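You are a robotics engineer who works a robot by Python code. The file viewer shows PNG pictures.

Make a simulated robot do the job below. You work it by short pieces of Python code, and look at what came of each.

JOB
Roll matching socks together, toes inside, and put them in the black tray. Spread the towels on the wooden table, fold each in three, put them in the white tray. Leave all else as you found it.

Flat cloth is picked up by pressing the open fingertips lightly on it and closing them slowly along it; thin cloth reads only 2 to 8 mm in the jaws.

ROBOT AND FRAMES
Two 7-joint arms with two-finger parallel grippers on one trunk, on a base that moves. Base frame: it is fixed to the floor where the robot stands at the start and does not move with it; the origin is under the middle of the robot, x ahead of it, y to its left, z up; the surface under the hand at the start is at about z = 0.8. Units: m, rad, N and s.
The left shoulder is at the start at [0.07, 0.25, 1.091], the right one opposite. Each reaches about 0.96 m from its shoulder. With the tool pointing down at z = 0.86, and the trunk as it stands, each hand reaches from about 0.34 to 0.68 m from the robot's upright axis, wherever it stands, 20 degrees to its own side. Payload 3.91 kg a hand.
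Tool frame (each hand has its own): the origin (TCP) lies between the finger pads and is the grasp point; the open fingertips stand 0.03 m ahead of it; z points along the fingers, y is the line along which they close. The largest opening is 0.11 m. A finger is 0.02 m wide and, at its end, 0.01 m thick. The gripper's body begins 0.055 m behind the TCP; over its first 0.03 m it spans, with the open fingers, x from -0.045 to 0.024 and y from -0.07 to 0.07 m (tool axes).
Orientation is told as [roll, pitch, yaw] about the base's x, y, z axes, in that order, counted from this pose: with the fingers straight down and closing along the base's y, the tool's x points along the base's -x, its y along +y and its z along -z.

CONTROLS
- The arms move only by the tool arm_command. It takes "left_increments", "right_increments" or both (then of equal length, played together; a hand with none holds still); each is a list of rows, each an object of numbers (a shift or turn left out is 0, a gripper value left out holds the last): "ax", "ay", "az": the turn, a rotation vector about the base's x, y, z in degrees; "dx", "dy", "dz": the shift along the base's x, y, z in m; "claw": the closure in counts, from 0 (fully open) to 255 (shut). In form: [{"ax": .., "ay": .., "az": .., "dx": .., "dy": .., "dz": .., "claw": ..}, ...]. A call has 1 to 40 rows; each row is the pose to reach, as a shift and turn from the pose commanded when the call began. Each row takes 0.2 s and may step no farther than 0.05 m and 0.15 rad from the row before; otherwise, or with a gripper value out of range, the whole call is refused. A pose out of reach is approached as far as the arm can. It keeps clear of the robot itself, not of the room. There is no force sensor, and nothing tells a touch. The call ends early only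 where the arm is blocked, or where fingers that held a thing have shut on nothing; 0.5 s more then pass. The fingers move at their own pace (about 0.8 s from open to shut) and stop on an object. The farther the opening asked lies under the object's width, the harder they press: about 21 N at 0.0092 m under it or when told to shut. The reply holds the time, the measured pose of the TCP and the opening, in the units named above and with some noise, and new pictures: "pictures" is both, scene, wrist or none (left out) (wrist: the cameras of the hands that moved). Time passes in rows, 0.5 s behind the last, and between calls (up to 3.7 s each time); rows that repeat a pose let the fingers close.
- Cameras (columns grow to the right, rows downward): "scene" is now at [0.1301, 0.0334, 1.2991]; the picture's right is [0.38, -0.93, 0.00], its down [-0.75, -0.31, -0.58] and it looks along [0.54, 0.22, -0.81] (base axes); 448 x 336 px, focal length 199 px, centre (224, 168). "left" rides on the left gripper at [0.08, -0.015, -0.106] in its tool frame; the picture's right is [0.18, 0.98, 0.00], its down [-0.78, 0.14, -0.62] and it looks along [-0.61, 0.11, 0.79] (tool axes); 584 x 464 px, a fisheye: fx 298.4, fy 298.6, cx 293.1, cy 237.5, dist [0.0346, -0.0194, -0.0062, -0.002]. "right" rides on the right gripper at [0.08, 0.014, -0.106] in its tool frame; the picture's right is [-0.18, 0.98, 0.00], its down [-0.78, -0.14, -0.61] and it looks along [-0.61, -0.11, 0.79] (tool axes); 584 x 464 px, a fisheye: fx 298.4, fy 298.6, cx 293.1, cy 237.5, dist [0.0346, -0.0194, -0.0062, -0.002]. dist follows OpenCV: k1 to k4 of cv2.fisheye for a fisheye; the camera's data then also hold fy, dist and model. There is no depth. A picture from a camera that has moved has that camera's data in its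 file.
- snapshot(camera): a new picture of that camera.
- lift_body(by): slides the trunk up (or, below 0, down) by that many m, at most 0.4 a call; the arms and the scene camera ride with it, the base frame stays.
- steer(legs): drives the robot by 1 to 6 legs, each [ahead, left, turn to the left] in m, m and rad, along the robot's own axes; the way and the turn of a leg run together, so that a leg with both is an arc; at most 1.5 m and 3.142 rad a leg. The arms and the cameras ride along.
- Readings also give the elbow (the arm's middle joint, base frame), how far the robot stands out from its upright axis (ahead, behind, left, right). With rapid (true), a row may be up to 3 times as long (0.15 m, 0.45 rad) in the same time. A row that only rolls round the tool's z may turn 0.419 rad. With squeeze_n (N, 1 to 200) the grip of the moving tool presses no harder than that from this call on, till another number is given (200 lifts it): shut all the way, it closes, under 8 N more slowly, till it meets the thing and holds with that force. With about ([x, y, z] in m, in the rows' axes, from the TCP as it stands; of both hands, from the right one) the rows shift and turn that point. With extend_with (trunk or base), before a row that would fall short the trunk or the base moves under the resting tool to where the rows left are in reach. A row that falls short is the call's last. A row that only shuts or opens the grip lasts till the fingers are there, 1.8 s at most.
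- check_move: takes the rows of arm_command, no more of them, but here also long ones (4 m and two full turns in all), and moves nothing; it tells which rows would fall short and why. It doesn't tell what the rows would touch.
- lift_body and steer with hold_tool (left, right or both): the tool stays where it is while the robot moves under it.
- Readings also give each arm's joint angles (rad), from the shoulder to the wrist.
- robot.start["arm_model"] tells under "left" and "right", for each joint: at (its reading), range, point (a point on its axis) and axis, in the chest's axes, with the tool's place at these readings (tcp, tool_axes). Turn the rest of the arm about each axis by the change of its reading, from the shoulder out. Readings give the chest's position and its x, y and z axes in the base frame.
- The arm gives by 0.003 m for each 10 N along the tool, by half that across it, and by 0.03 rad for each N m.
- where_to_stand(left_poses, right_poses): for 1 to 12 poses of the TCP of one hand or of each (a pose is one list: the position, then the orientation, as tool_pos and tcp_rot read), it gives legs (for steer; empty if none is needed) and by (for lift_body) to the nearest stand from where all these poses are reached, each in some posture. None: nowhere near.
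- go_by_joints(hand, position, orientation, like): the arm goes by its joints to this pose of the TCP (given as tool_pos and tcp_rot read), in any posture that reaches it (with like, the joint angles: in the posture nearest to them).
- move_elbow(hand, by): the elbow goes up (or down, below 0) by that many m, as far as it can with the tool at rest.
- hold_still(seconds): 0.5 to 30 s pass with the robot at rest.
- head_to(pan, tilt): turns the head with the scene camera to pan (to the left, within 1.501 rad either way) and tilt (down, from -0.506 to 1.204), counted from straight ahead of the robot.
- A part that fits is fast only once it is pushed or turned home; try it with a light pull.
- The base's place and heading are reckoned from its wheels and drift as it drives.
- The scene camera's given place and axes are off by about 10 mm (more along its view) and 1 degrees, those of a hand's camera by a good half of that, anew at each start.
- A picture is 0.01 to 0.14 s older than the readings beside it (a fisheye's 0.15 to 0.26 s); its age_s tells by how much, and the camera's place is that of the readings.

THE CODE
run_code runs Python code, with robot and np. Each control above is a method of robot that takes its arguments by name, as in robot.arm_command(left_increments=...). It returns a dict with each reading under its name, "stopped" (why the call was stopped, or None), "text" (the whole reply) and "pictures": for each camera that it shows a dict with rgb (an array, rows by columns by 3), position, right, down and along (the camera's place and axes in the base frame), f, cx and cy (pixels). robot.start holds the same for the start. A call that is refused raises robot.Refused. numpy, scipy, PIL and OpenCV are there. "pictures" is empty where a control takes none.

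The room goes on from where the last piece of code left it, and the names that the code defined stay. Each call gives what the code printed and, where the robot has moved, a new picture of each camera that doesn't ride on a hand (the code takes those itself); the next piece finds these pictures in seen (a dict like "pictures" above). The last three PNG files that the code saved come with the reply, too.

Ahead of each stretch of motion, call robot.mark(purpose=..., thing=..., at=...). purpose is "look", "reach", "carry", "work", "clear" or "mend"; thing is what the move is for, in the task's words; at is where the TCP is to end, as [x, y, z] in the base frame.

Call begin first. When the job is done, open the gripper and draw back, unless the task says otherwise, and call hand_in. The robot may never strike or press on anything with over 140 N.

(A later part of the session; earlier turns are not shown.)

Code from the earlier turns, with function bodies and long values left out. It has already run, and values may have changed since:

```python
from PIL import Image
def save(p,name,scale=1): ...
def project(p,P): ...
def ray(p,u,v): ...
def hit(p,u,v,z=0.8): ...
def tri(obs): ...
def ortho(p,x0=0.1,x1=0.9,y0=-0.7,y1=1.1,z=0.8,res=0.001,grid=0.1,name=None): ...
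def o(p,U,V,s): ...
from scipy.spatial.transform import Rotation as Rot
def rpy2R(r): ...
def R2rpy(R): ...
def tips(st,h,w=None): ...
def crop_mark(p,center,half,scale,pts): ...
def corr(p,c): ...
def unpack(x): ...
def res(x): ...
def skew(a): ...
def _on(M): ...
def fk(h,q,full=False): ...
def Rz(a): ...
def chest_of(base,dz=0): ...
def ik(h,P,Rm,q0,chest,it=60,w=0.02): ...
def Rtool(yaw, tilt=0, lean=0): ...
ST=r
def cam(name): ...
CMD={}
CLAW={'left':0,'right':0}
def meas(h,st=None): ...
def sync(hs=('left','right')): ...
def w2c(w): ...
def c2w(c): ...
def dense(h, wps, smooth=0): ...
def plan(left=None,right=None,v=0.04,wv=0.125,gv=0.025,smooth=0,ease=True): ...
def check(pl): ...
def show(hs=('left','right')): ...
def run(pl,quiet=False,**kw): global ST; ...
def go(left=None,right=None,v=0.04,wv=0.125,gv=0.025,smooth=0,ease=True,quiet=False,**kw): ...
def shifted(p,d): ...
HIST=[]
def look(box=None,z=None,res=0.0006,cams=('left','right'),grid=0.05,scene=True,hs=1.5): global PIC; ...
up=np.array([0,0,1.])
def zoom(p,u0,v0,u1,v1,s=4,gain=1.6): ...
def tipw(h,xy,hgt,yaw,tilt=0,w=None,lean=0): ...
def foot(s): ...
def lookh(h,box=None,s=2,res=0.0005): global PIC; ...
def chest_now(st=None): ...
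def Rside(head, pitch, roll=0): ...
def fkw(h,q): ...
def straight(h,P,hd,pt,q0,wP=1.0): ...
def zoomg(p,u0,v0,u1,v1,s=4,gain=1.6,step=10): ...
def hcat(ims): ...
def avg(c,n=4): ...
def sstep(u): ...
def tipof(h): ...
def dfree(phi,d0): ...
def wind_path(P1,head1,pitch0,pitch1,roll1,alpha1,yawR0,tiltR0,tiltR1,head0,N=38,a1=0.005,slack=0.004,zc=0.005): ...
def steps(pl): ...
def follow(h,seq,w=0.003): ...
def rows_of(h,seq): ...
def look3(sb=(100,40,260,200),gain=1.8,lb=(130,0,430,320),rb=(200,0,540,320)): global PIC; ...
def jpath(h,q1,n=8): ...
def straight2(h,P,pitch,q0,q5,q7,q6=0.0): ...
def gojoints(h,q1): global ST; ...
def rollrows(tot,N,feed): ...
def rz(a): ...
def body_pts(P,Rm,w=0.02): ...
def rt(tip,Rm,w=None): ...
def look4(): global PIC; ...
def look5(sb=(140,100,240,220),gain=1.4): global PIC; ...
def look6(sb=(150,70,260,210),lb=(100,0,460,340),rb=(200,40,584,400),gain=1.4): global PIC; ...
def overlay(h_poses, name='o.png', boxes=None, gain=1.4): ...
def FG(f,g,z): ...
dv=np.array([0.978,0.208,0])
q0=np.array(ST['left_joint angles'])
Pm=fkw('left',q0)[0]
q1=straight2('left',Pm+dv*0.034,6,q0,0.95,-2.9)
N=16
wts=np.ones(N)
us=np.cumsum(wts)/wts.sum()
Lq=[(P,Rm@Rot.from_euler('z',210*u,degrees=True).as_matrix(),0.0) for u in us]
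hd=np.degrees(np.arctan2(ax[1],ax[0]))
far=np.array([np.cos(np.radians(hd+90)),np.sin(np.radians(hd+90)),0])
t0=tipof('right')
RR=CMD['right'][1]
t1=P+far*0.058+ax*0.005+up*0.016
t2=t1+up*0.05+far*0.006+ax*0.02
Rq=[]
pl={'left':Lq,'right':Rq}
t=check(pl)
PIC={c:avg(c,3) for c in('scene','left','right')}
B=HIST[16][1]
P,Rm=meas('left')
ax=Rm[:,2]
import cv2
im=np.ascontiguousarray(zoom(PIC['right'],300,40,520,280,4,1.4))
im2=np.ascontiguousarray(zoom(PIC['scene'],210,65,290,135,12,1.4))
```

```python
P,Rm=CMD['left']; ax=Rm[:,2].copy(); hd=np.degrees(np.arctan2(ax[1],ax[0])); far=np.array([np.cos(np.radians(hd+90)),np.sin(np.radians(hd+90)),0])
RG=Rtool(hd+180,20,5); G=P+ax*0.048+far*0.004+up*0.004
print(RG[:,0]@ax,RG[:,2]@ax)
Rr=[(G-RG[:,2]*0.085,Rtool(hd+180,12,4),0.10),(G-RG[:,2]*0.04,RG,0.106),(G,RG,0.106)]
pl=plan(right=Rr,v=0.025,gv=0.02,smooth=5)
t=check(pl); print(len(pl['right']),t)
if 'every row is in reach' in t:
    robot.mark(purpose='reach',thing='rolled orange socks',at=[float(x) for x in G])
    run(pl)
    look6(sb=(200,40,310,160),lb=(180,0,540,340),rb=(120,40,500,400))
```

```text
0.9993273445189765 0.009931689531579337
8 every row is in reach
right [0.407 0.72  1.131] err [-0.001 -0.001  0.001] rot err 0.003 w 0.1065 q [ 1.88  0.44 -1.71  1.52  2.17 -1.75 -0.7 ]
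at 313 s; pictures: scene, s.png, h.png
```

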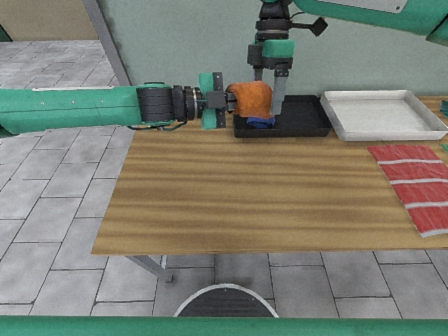

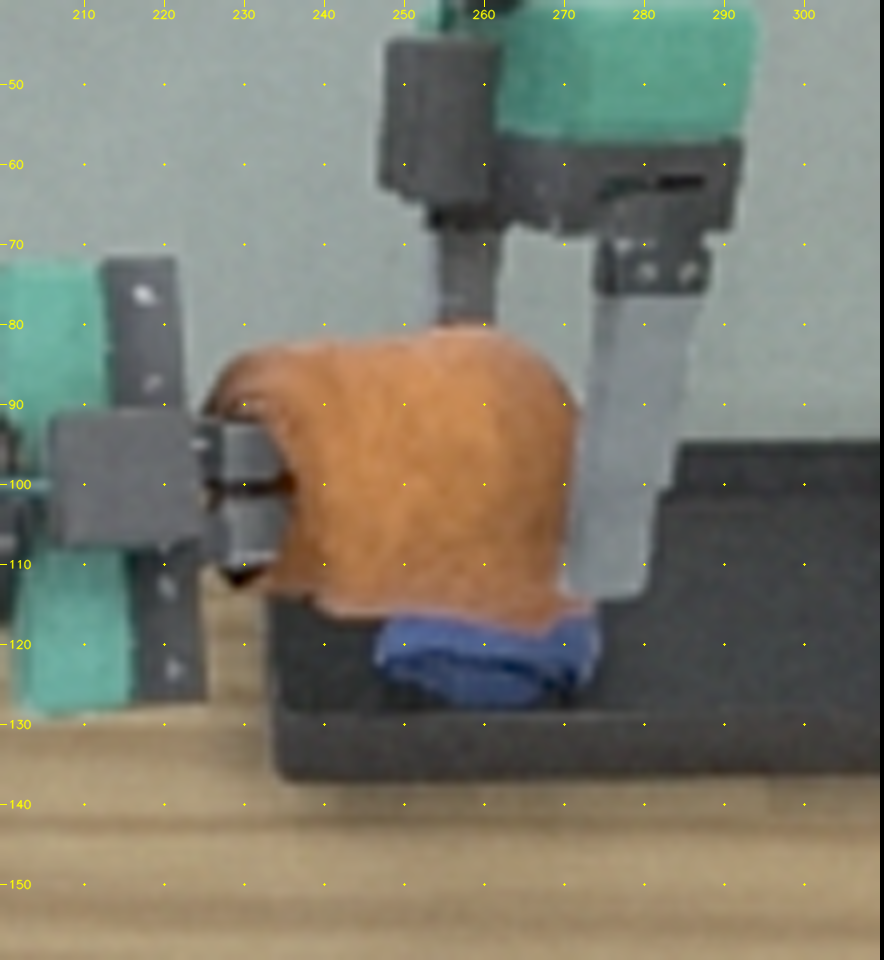

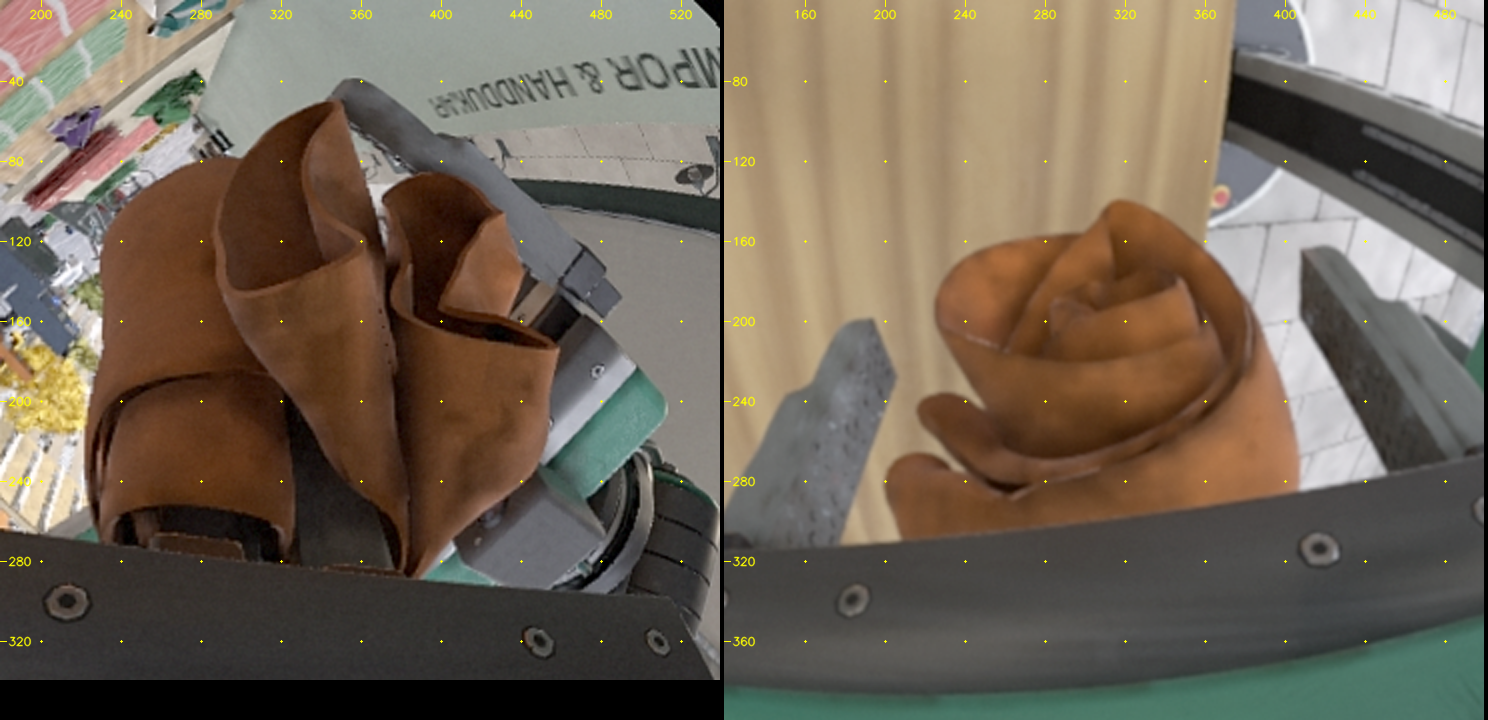

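```python
robot.mark(purpose='reach',thing='rolled orange socks',at=[float(x) for x in G])
G2=G-ax*0.002
run({'right':[(G-ax*0.001,RG,0.07),(G2,RG,0.035),(G2,RG,0.0)]},squeeze_n=40)
look6(sb=(200,40,310,160),lb=(180,0,540,340),rb=(120,40,500,400))
```

```text
right [0.406 0.72  1.131] err [-0.003 -0.003  0.001] rot err 0.006 w 0.0111 q [ 1.88  0.44 -1.7   1.53  2.17 -1.75 -0.7 ]
at 316 s; pictures: scene, s.png, h.png
```

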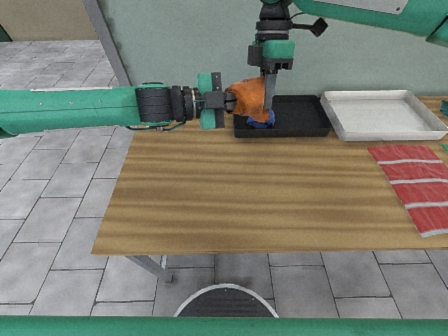

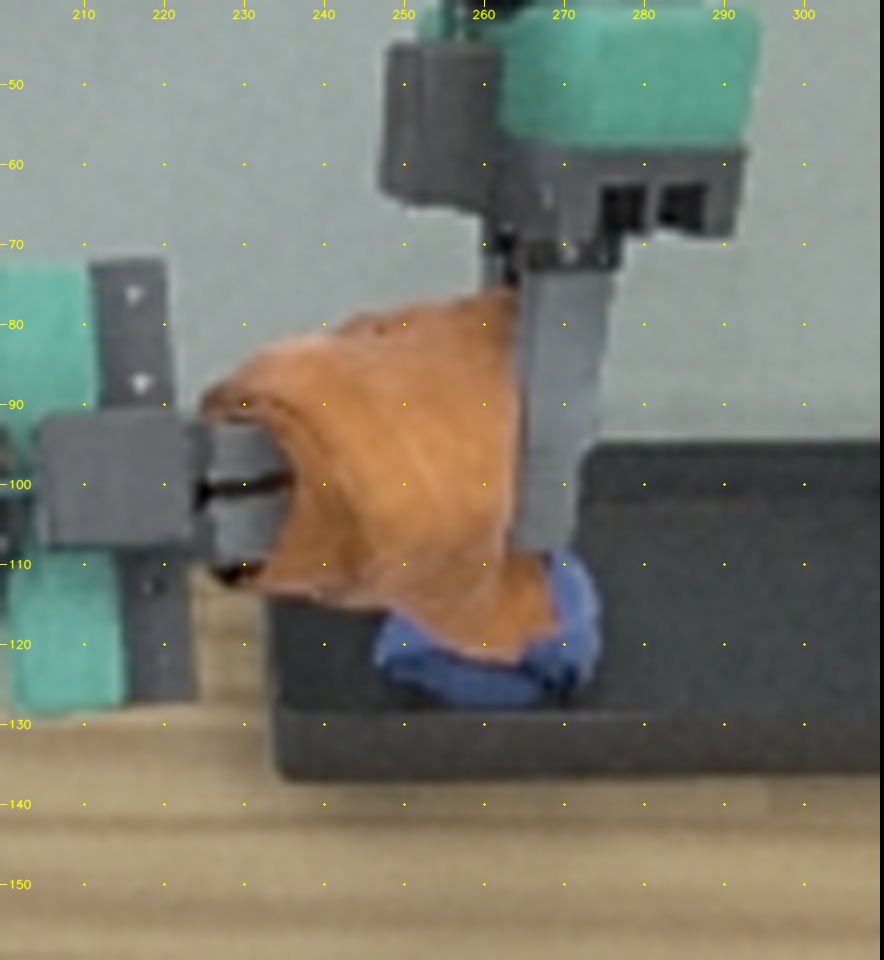

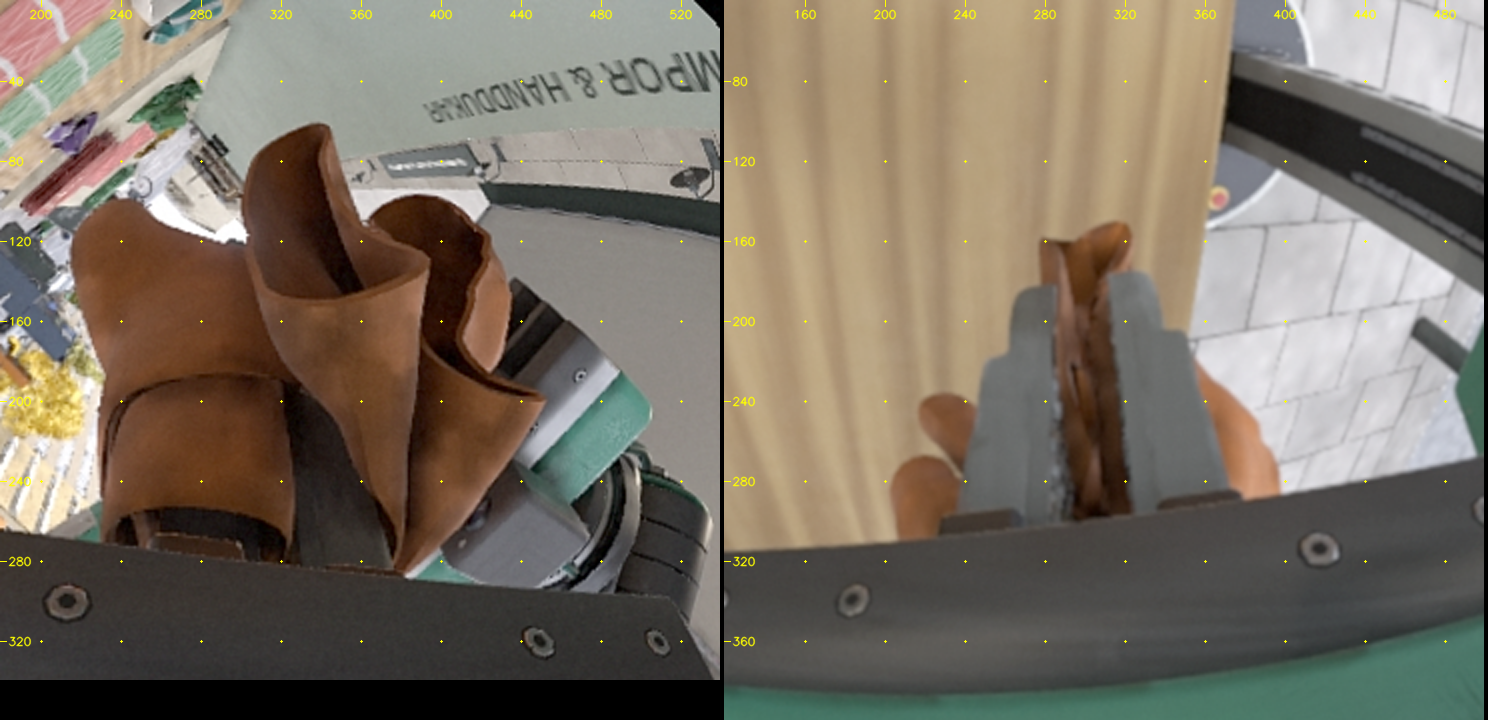

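```python
P,Rm=CMD['left']; PL0=P.copy(); RL0=Rm.copy()
def LR(a): return RL0@Rot.from_euler('z',a,degrees=True).as_matrix()
seq=[]
for a,b,w in((-8,0.001,0.0),(-16,0.002,0.0),(-24,0.003,0.0),(-32,0.004,0.0),(-40,0.004,0.0),(-48,0.004,0.0),(-56,0.004,0.0),(-64,0.004,0.009),(-68,0.004,0.015),(-68,0.005,0.016),(-68,0.009,0.016),(-68,0.016,0.016),(-68,0.024,0.016),(-68,0.030,0.016)):
    seq.append((PL0-ax*b,LR(a),w))
pl={'left':seq}; t=check(pl); print(t)
if 'every row is in reach' in t:
    robot.mark(purpose='clear',thing='rolled orange socks: draw the fingers out of the roll',at=[float(x) for x in PL0-ax*0.09])
    run(pl)
    look6(sb=(200,40,310,160),lb=(180,0,540,340),rb=(120,40,500,400))
```

```text
every row is in reach
left [0.386 0.796 1.133] err [ 0.001  0.    -0.   ] rot err 0.004 w 0.0162 q [ 1.69  0.78 -1.8   2.08 -2.   -0.08 -2.39]
at 319 s; pictures: scene, s.png, h.png
```

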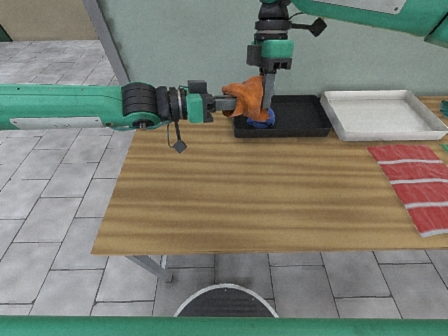

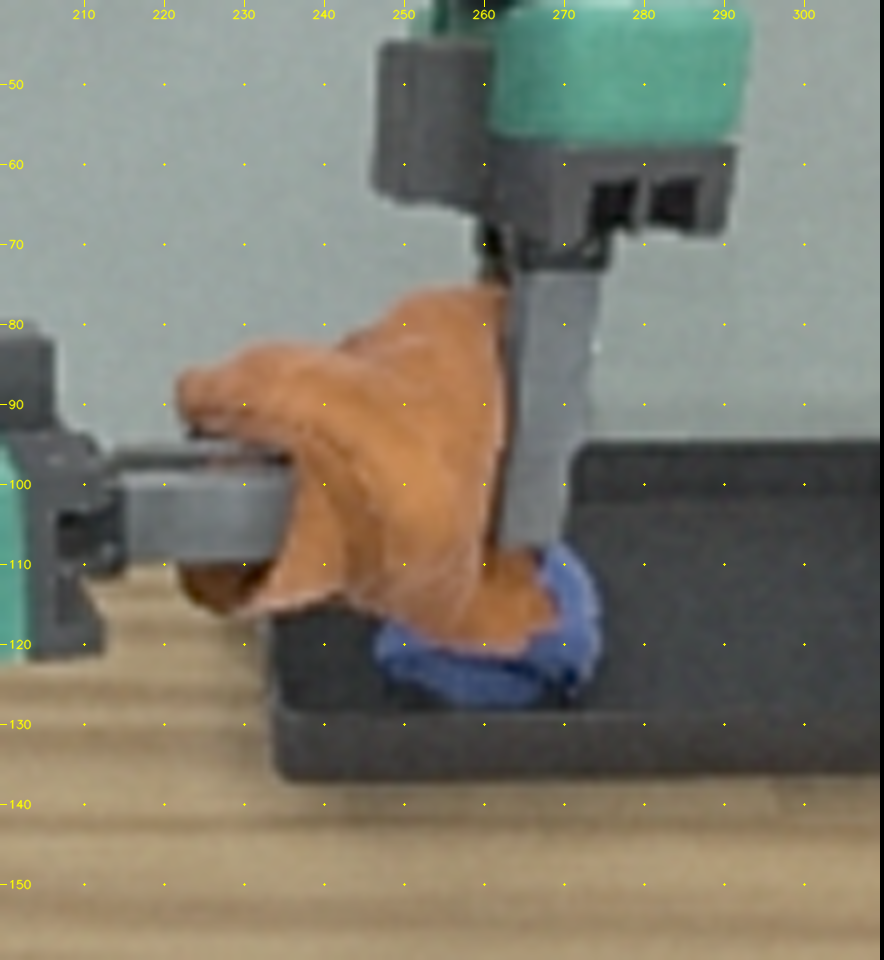

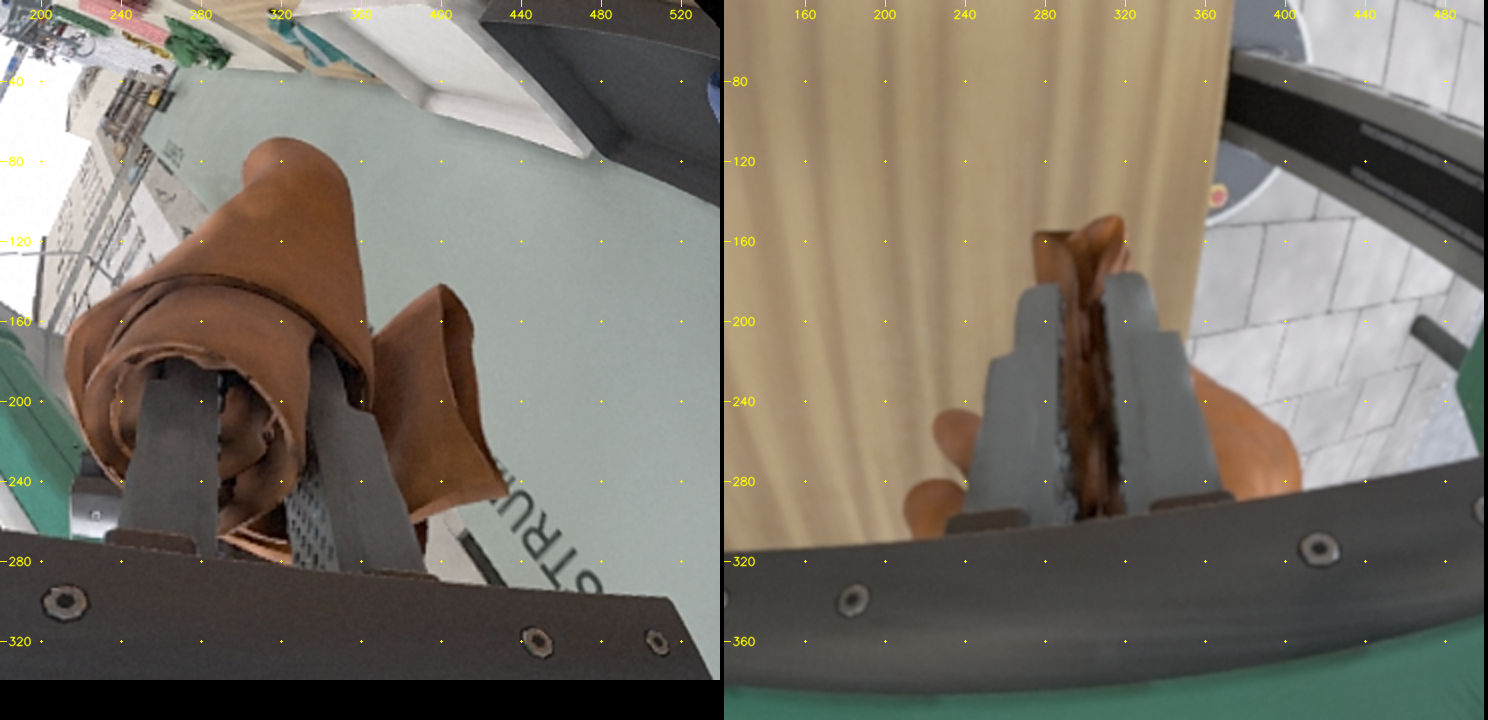

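```python
Image.fromarray(hcat([zoom(HIST[29][1]['left'],180,40,480,300,2,1.8),zoom(HIST[30][1]['right'],160,100,440,340,2,1.8),zoom(HIST[31][1]['right'],160,100,440,340,2,1.8)])).save('h.png')
Image.fromarray(hcat([zoom(HIST[29][1]['scene'],200,60,290,150,6,1.8),zoom(HIST[31][1]['scene'],220,70,310,160,6,1.8),zoom(HIST[32][1]['right'],140,60,440,340,2,2.0)])).save('s.png')
```

```text
at 319 s; pictures: h.png, s.png
```

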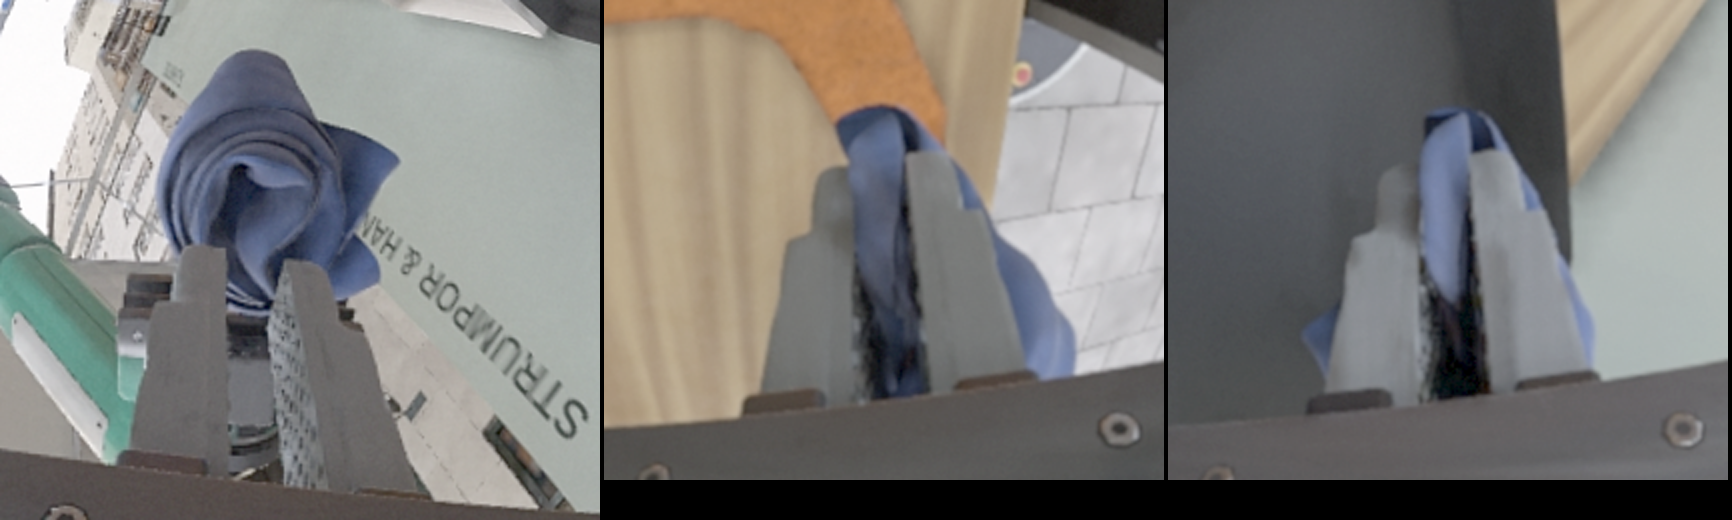

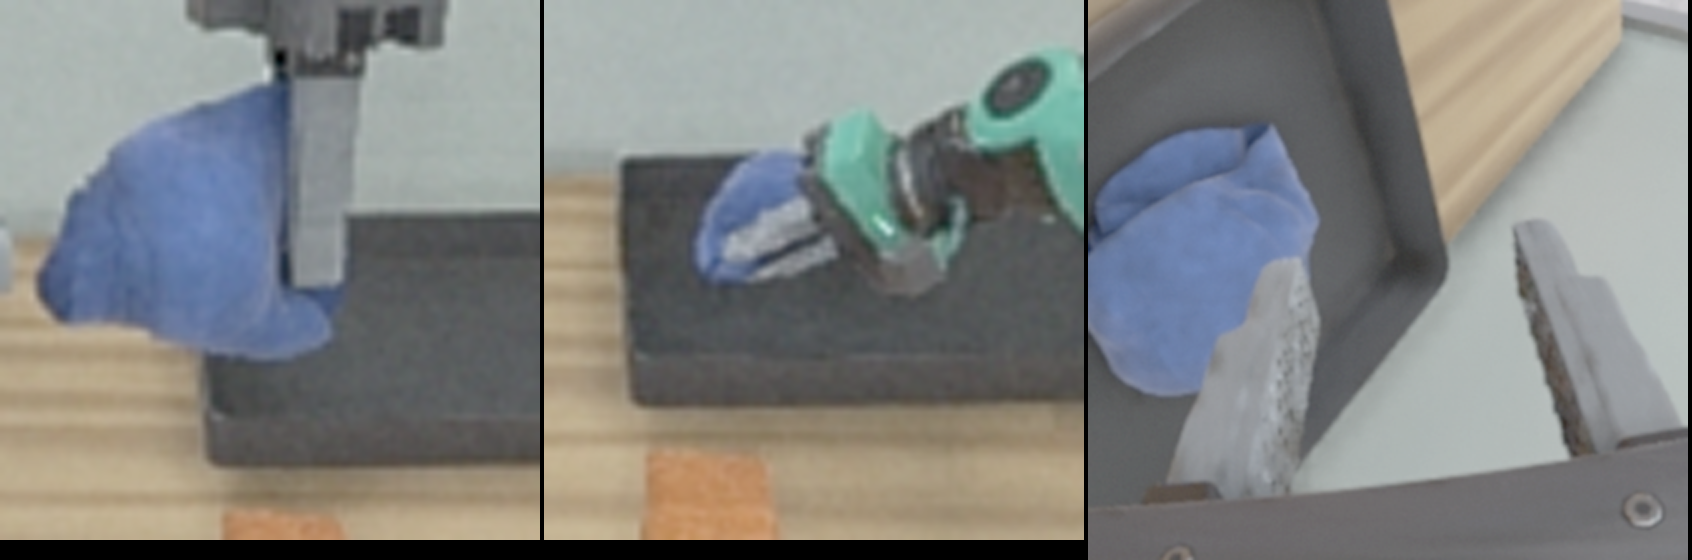

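```python
Gn=PL0+ax*0.024+far*0.003+up*0.002
robot.mark(purpose='reach',thing='rolled orange socks: grip over the cuffs',at=[float(x) for x in Gn])
P,Rm=CMD['left']
run({'left':[(P,Rm,0.0)]},squeeze_n=16)
yv=-RG[:,1]
G0=CMD['right'][0]
seq=[(G0+yv*0.002,RG,0.04),(G0+yv*0.005,RG,0.07),(G0+yv*0.009,RG,0.10),(G0+yv*0.010,RG,0.11),(G0+yv*0.010-ax*0.004,RG,0.11),((G0+Gn)/2+yv*0.010-ax*0.003,RG,0.11),(Gn+yv*0.010,RG,0.11)]
run({'right':seq})
look6(sb=(200,40,310,160),lb=(180,0,540,340),rb=(120,40,500,400))
```

```text
left [0.387 0.795 1.134] err [ 0.001 -0.     0.   ] rot err 0.004 w 0.0046 q [ 1.68  0.77 -1.8   2.08 -2.   -0.08 -2.39]
right [0.41  0.745 1.127] err [-0.001 -0.001  0.001] rot err 0.006 w 0.11 q [ 1.88  0.38 -1.71  1.48  2.17 -1.74 -0.69]
at 324 s; pictures: scene, s.png, h.png
```

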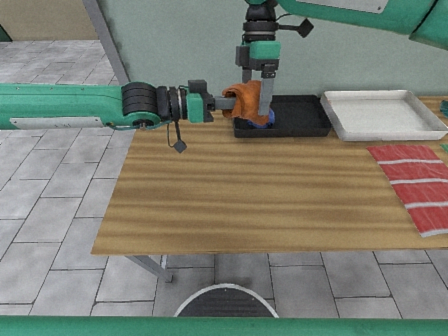

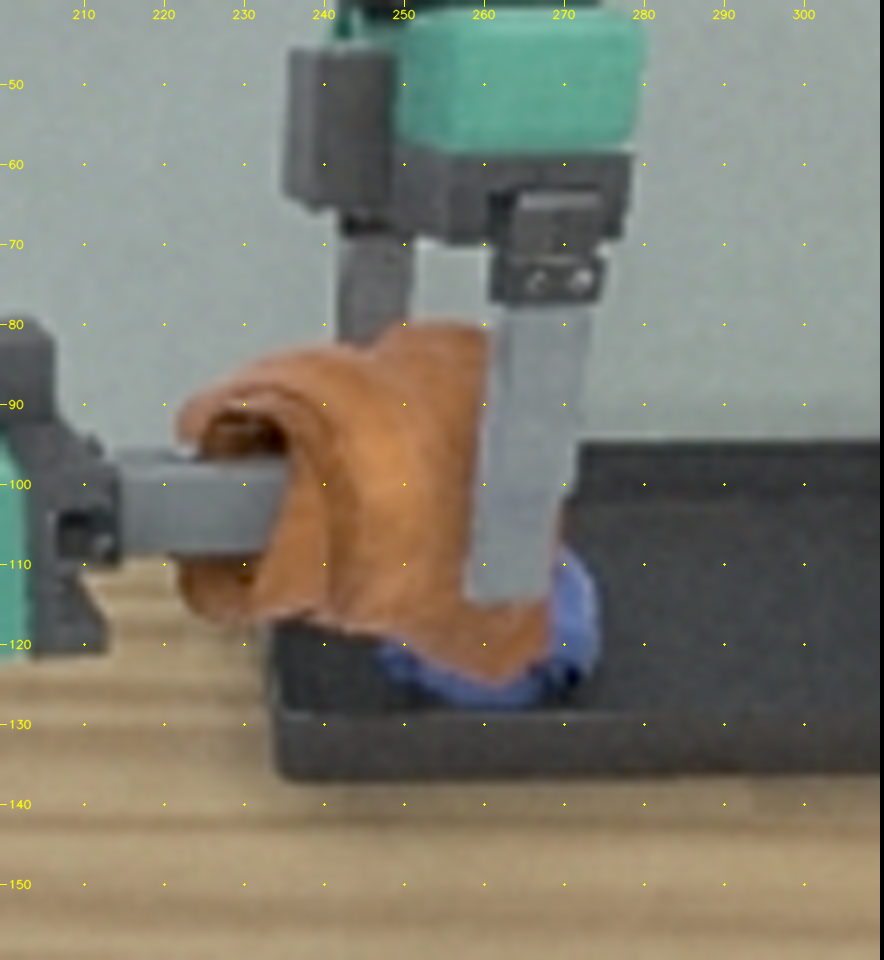

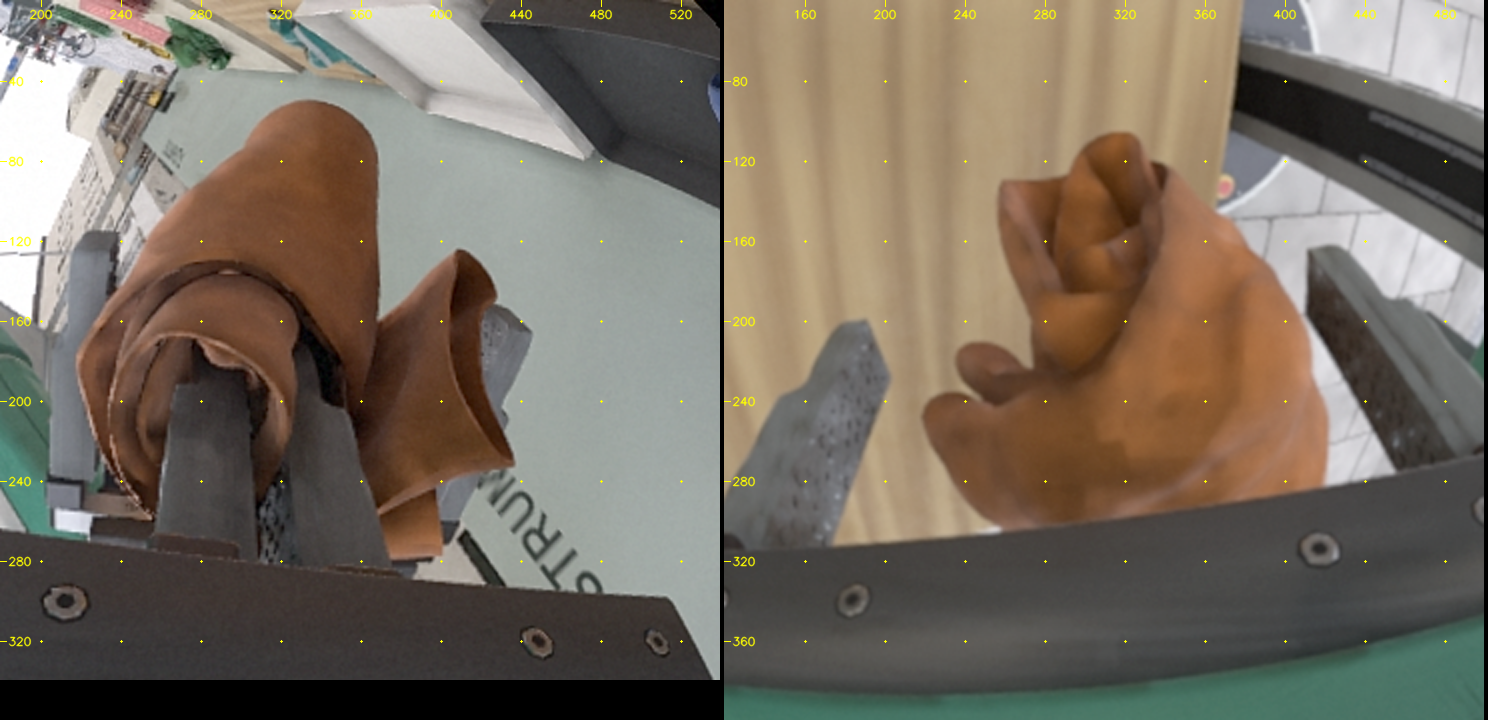

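```python
S,Lc,Rc=PIC['scene'],PIC['left'],PIC['right']
Pr,Rr_=meas('right')
for pts in ([(Lc,408,125),(Rc,240,213)],[(Lc,426,147),(Rc,224,240)],[(Lc,408,125),(Rc,224,240)],[(Lc,340,50),(Rc,318,106)]):
    X,e=tri(pts); print('a',round((X-PL0)@ax,3),'tool',(Rr_.T@(X-Pr)).round(3),np.round(e,4))
import cv2
im=np.ascontiguousarray(zoom(Rc,140,80,460,320,3,1.4)); im2=np.ascontiguousarray(zoom(Lc,200,40,480,300,3,1.4))
for I,p,o_ in((im,Rc,(140,80)),(im2,Lc,(200,40))):
    for y,col in((-0.045,(255,255,0)),(-0.03,(0,255,255)),(-0.015,(255,0,255))):
        pts=np.array([Pr+Rr_@np.array([x,y,z]) for x,z in((-0.01,-0.045),(-0.01,0.03),(0.01,0.03),(0.01,-0.045))])
        cv2.polylines(I,[((project(p,pts)-o_+0.5)*3).astype(np.int32)],True,col,1)
Image.fromarray(hcat([im,im2])).save('z.png')
```

```text
a 0.018 tool [-0.008 -0.037  0.038] [0.002 0.002]
a 0.008 tool [-0.018 -0.048  0.03 ] [0. 0.]
a 0.012 tool [-0.014 -0.042  0.033] [0.007 0.007]
a 0.06 tool [0.034 0.006 0.067] [0.01 0.01]
at 324 s; pictures: z.png
```

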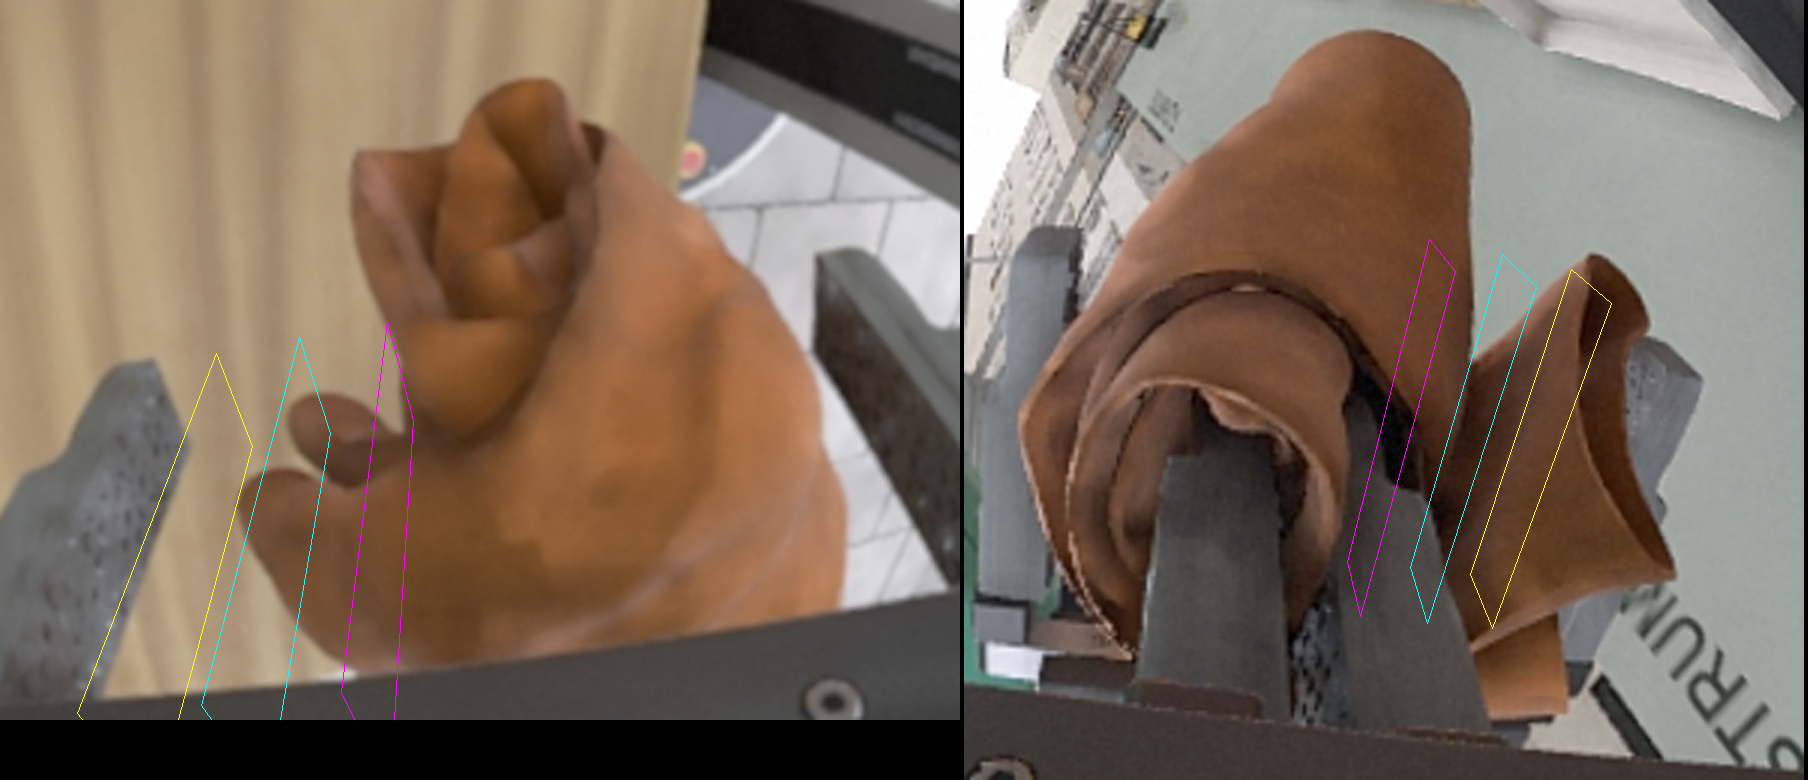

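```python
G1=CMD['right'][0]; Gc=G1-ax*0.004+RG[:,1]*0.007+RG[:,2]*0.008
robot.mark(purpose='reach',thing='rolled orange socks: grip over the cuffs',at=[float(x) for x in Gc])
run({'right':[(G1-ax*0.004+RG[:,2]*0.006,RG,0.10),(G1-ax*0.004+RG[:,1]*0.004+RG[:,2]*0.008,RG,0.065),(Gc,RG,0.03),(Gc,RG,0.0)]},squeeze_n=25)
P,Rm=CMD['left']
robot.mark(purpose='clear',thing='rolled orange socks: draw the fingers out of the roll',at=[float(x) for x in P-ax*0.06])
run({'left':[(P,Rm,0.015),(P-ax*0.004,Rm,0.015),(P-ax*0.012,Rm,0.015),(P-ax*0.024,Rm,0.015),(P-ax*0.038,Rm,0.015),(P-ax*0.052,Rm,0.015),(P-ax*0.06,Rm,0.015)]})
look6(sb=(190,40,300,160),lb=(180,0,540,340),rb=(120,40,500,400))
```

```text
right [0.398 0.747 1.123] err [-0.003 -0.002  0.002] rot err 0.010 w 0.0202 q [ 1.87  0.4  -1.7   1.53  2.18 -1.73 -0.66]
left [0.371 0.853 1.139] err [ 0.  0. -0.] rot err 0.008 w 0.0147 q [ 1.9   0.89 -2.05  2.14 -2.12 -0.23 -2.24]
at 329 s; pictures: scene, s.png, h.png
```

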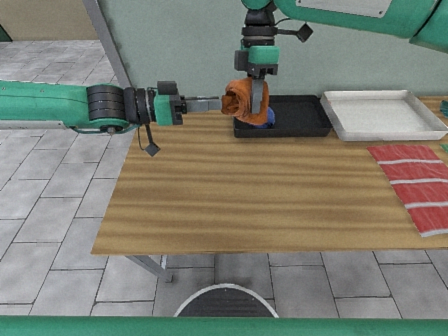

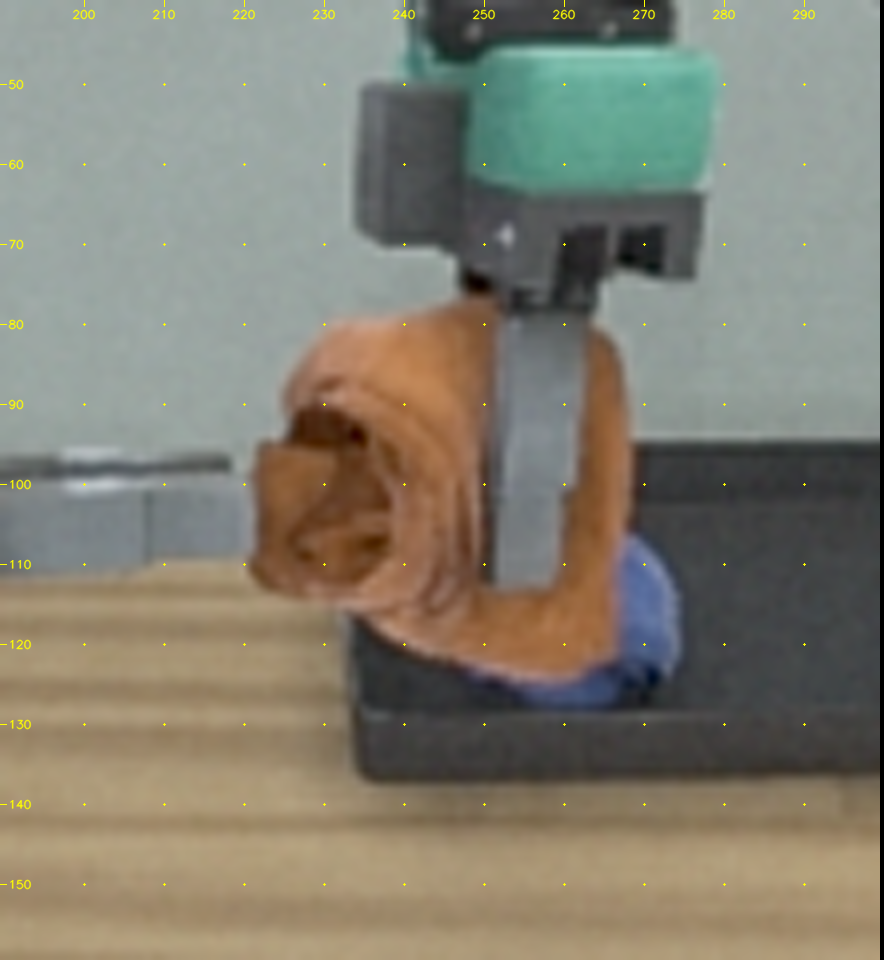

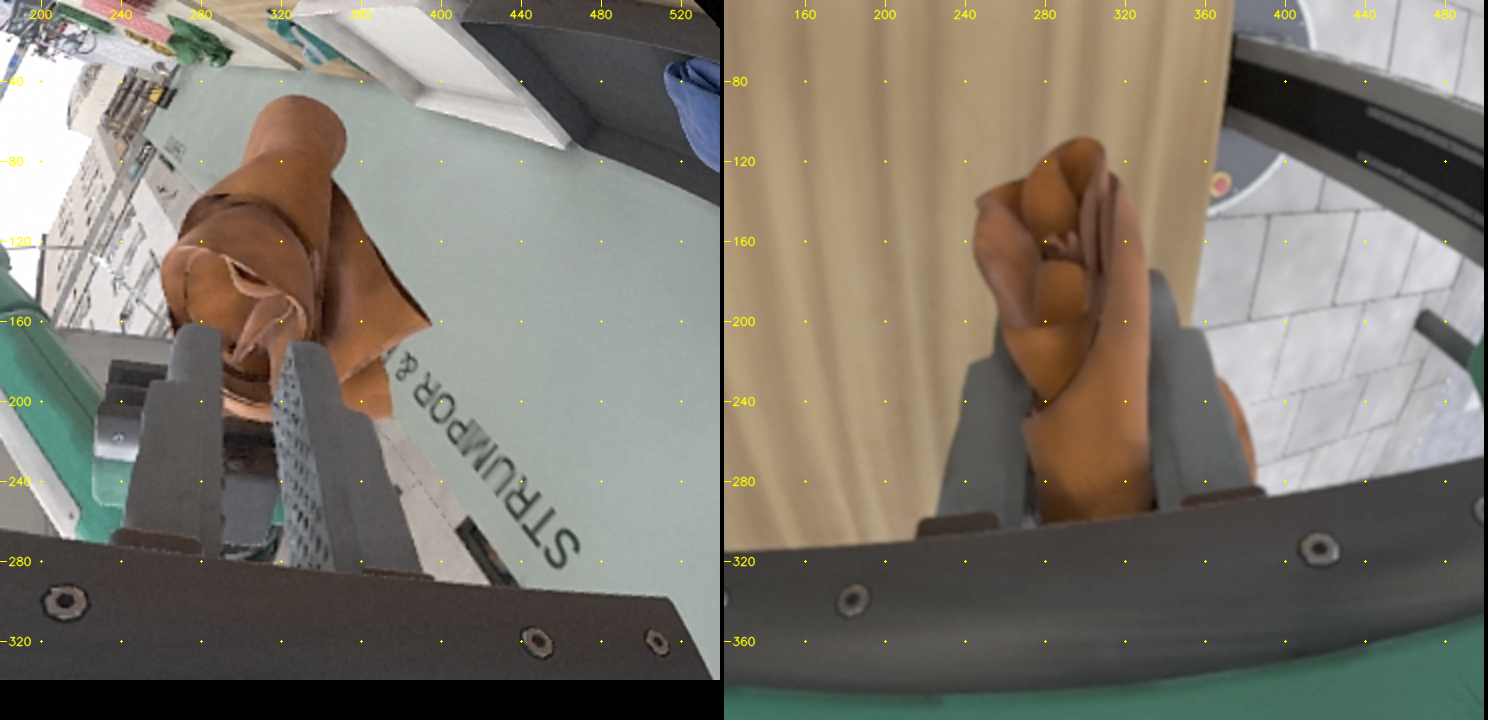

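```python
PIC={c:avg(c,4) for c in('scene','left','right')}
Image.fromarray(hcat([zoomg(PIC['scene'],212,70,282,132,13,1.5,10),zoomg(PIC['left'],240,40,410,220,5,1.7,20)])).save('z.png')
S=PIC['scene']
Pr,Rr_=meas('right')
for n,pts in dict(lowend=[(PIC['left'],330,48),(PIC['right'],298,110)],mouth=[(S,221,110),(PIC['left'],300,128)],cuff=[(PIC['left'],394,160),(S,232,108)]).items():
    X,e=tri(pts); print(n,(Rr_.T@(X-Pr)).round(3),np.round(e,4))
show()
print(ST['robot x, y, heading'],ST['chest position'])
for y in(0.56,0.59):
    for lean in(14,20):
        Rm=Rtool(-3,50,lean); P=np.array([0.70,y,0.835])-0.03*Rm[:,2]
        q,e,m=ik('right',P,Rm,np.array(HIST[31][0]['right_joint angles']),chest_now()); print(y,lean,np.round(q,2),e,m)
print(HIST[31][0]['robot x, y, heading'],HIST[31][0]['chest position'],HIST[31][0]['right_joint angles'])
```

```text
lowend [ 0.036 -0.004  0.058] [0.009 0.009]
mouth [-0.078  0.011  0.019] [0.002 0.002]
cuff [-0.047 -0.043  0.016] [0.015 0.015]
left [0.371 0.853 1.139] err [ 0.  0. -0.] rot err 0.008 w 0.0147 q [ 1.9   0.89 -2.05  2.14 -2.12 -0.23 -2.24]
right [0.399 0.748 1.123] err [-0.002 -0.     0.001] rot err 0.005 w 0.0181 q [ 1.87  0.39 -1.7   1.52  2.17 -1.72 -0.66]
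[-0.1475, 0.81, 0.002] [-0.1462, 0.8066, 1.1887]
0.56 14 [ 1.2   0.36 -1.08  0.35  2.05 -1.19 -0.17] 1.0090534034480397e-14 0.3185768382936777
0.56 20 [ 1.13  0.48 -1.11  0.63  2.06 -0.99 -0.05] 2.455240733767096e-16 0.5935492644520262
0.59 14 [ 1.18  0.36 -1.11  0.45  2.05 -1.13 -0.09] 3.369139787679056e-16 0.4151397281569821
0.59 20 [ 1.13  0.47 -1.15  0.68  2.05 -0.94  0.01] 1.804693827150915e-16 0.6452756550542627
[-0.1475, 0.81, 0.002] [-0.1459, 0.8063, 1.1895] [1.333, 0.393, -1.639, 0.775, 2.416, -0.81, 0.086]
at 329 s; pictures: z.png
```

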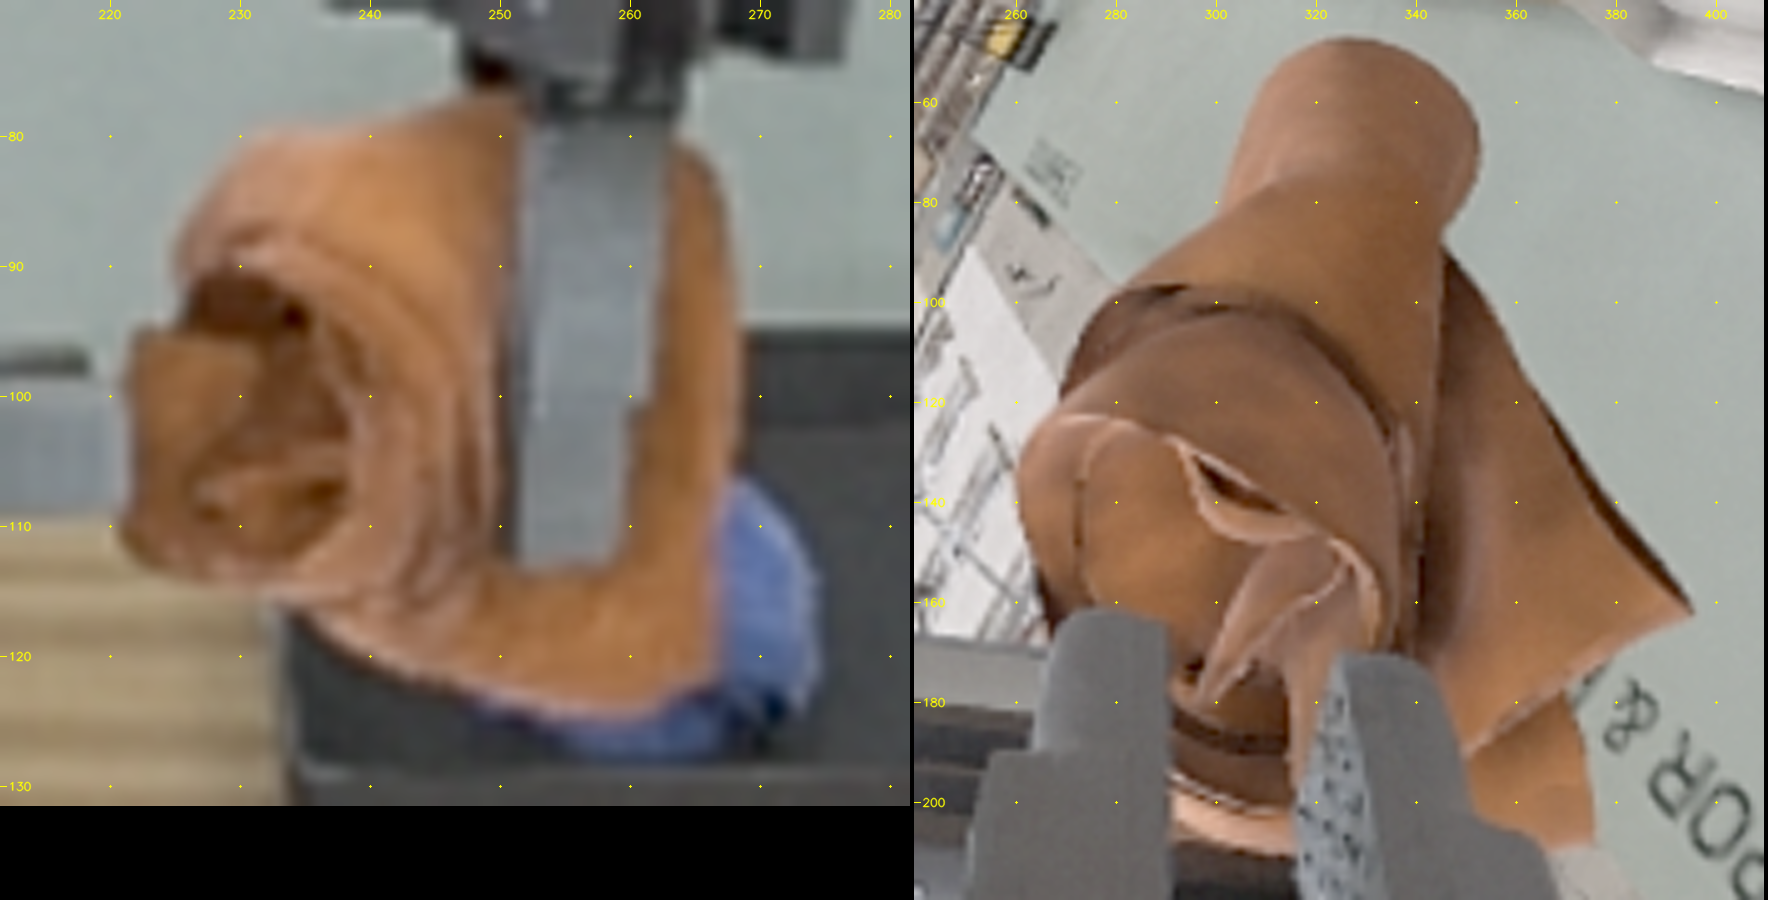

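```python
S0=HIST[62][1]['scene']
print('tray top corners',[hit(S0,u,v,0.853).round(3) for u,v in((232,96.5),(319,95),(332.5,127),(232.5,128.5))])
print('tray bottom front',[hit(S0,u,v,0.803).round(3) for u,v in((235,137),(326,136))])
print('blue',[hit(S0,u,v,z).round(3) for u,v,z in((246.5,121,0.82),(274.5,118,0.82),(262,105,0.83),(262,128,0.81))])
for lean in(14,18):
    Rm=Rtool(-3,48,lean); tip=np.array([0.715,0.572,0.827]); P=tip-0.03*Rm[:,2]
    print(lean,'axes',Rm.round(2).T.tolist())
    for k,v in body_pts(P,Rm,0.018).items(): print('  ',k,v.round(3))
    for k,v in dict(lowend=(0.036,-0.004,0.058),mouth=(-0.078,0.011,0.019),cuff=(-0.047,-0.043,0.016),top=(0,0,-0.045)).items(): print('  ',k,(P+Rm@np.array(v)).round(3))
    print(ik('right',P,Rm,np.array(HIST[31][0]['right_joint angles']),chest_now()))
```

```text
tray top corners [array([0.824, 0.786, 0.853]), array([0.838, 0.379, 0.853]), array([0.615, 0.386, 0.853]), array([0.604, 0.786, 0.853])]
tray bottom front [array([0.608, 0.774, 0.803]), array([0.616, 0.391, 0.803])]
blue [array([0.69 , 0.723, 0.82 ]), array([0.711, 0.597, 0.82 ]), array([0.792, 0.646, 0.83 ]), array([0.656, 0.657, 0.81 ])]
14 axes [[-0.96, 0.23, -0.16], [0.04, 0.67, 0.74], [0.28, 0.71, -0.65]]
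   body+-0.07 [0.666 0.471 0.826]
   body++0.07 [0.671 0.564 0.93 ]
   body--0.07 [0.732 0.455 0.837]
   body-+0.07 [0.737 0.548 0.941]
   tip-0.01-1 [0.724 0.557 0.814]
   tip-0.01+1 [0.725 0.582 0.843]
   tip+0.01-1 [0.705 0.562 0.811]
   tip+0.01+1 [0.706 0.587 0.84 ]
   cam [0.594 0.493 0.904]
   wrist [0.654 0.416 0.97 ]
   lowend [0.688 0.597 0.8  ]
   mouth [0.787 0.554 0.855]
   cuff [0.755 0.523 0.812]
   top [0.694 0.519 0.876]
(array([ 1.225,  0.286, -1.092,  0.244,  2.025, -1.181, -0.198]), np.float64(0.015620960780970632), np.float64(0.20868696663883873))
18 axes [[-0.94, 0.28, -0.21], [0.04, 0.67, 0.74], [0.35, 0.69, -0.64]]
   body+-0.07 [0.661 0.473 0.824]
   body++0.07 [0.666 0.567 0.928]
   body--0.07 [0.725 0.454 0.838]
   body-+0.07 [0.73  0.548 0.942]
   tip-0.01-1 [0.724 0.557 0.815]
   tip-0.01+1 [0.725 0.582 0.843]
   tip+0.01-1 [0.705 0.562 0.811]
   tip+0.01+1 [0.706 0.587 0.839]
   cam [0.587 0.499 0.899]
   wrist [0.639 0.42  0.967]
   lowend [0.691 0.599 0.799]
   mouth [0.785 0.55  0.858]
   cuff [0.753 0.52  0.814]
   top [0.689 0.52  0.875]
(array([ 1.188,  0.35 , -1.112,  0.389,  2.038, -1.073, -0.137]), np.float64(7.807805673057545e-16), np.float64(0.35383073999785697))
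at 329 s; pictures: none, as the robot has not moved
```

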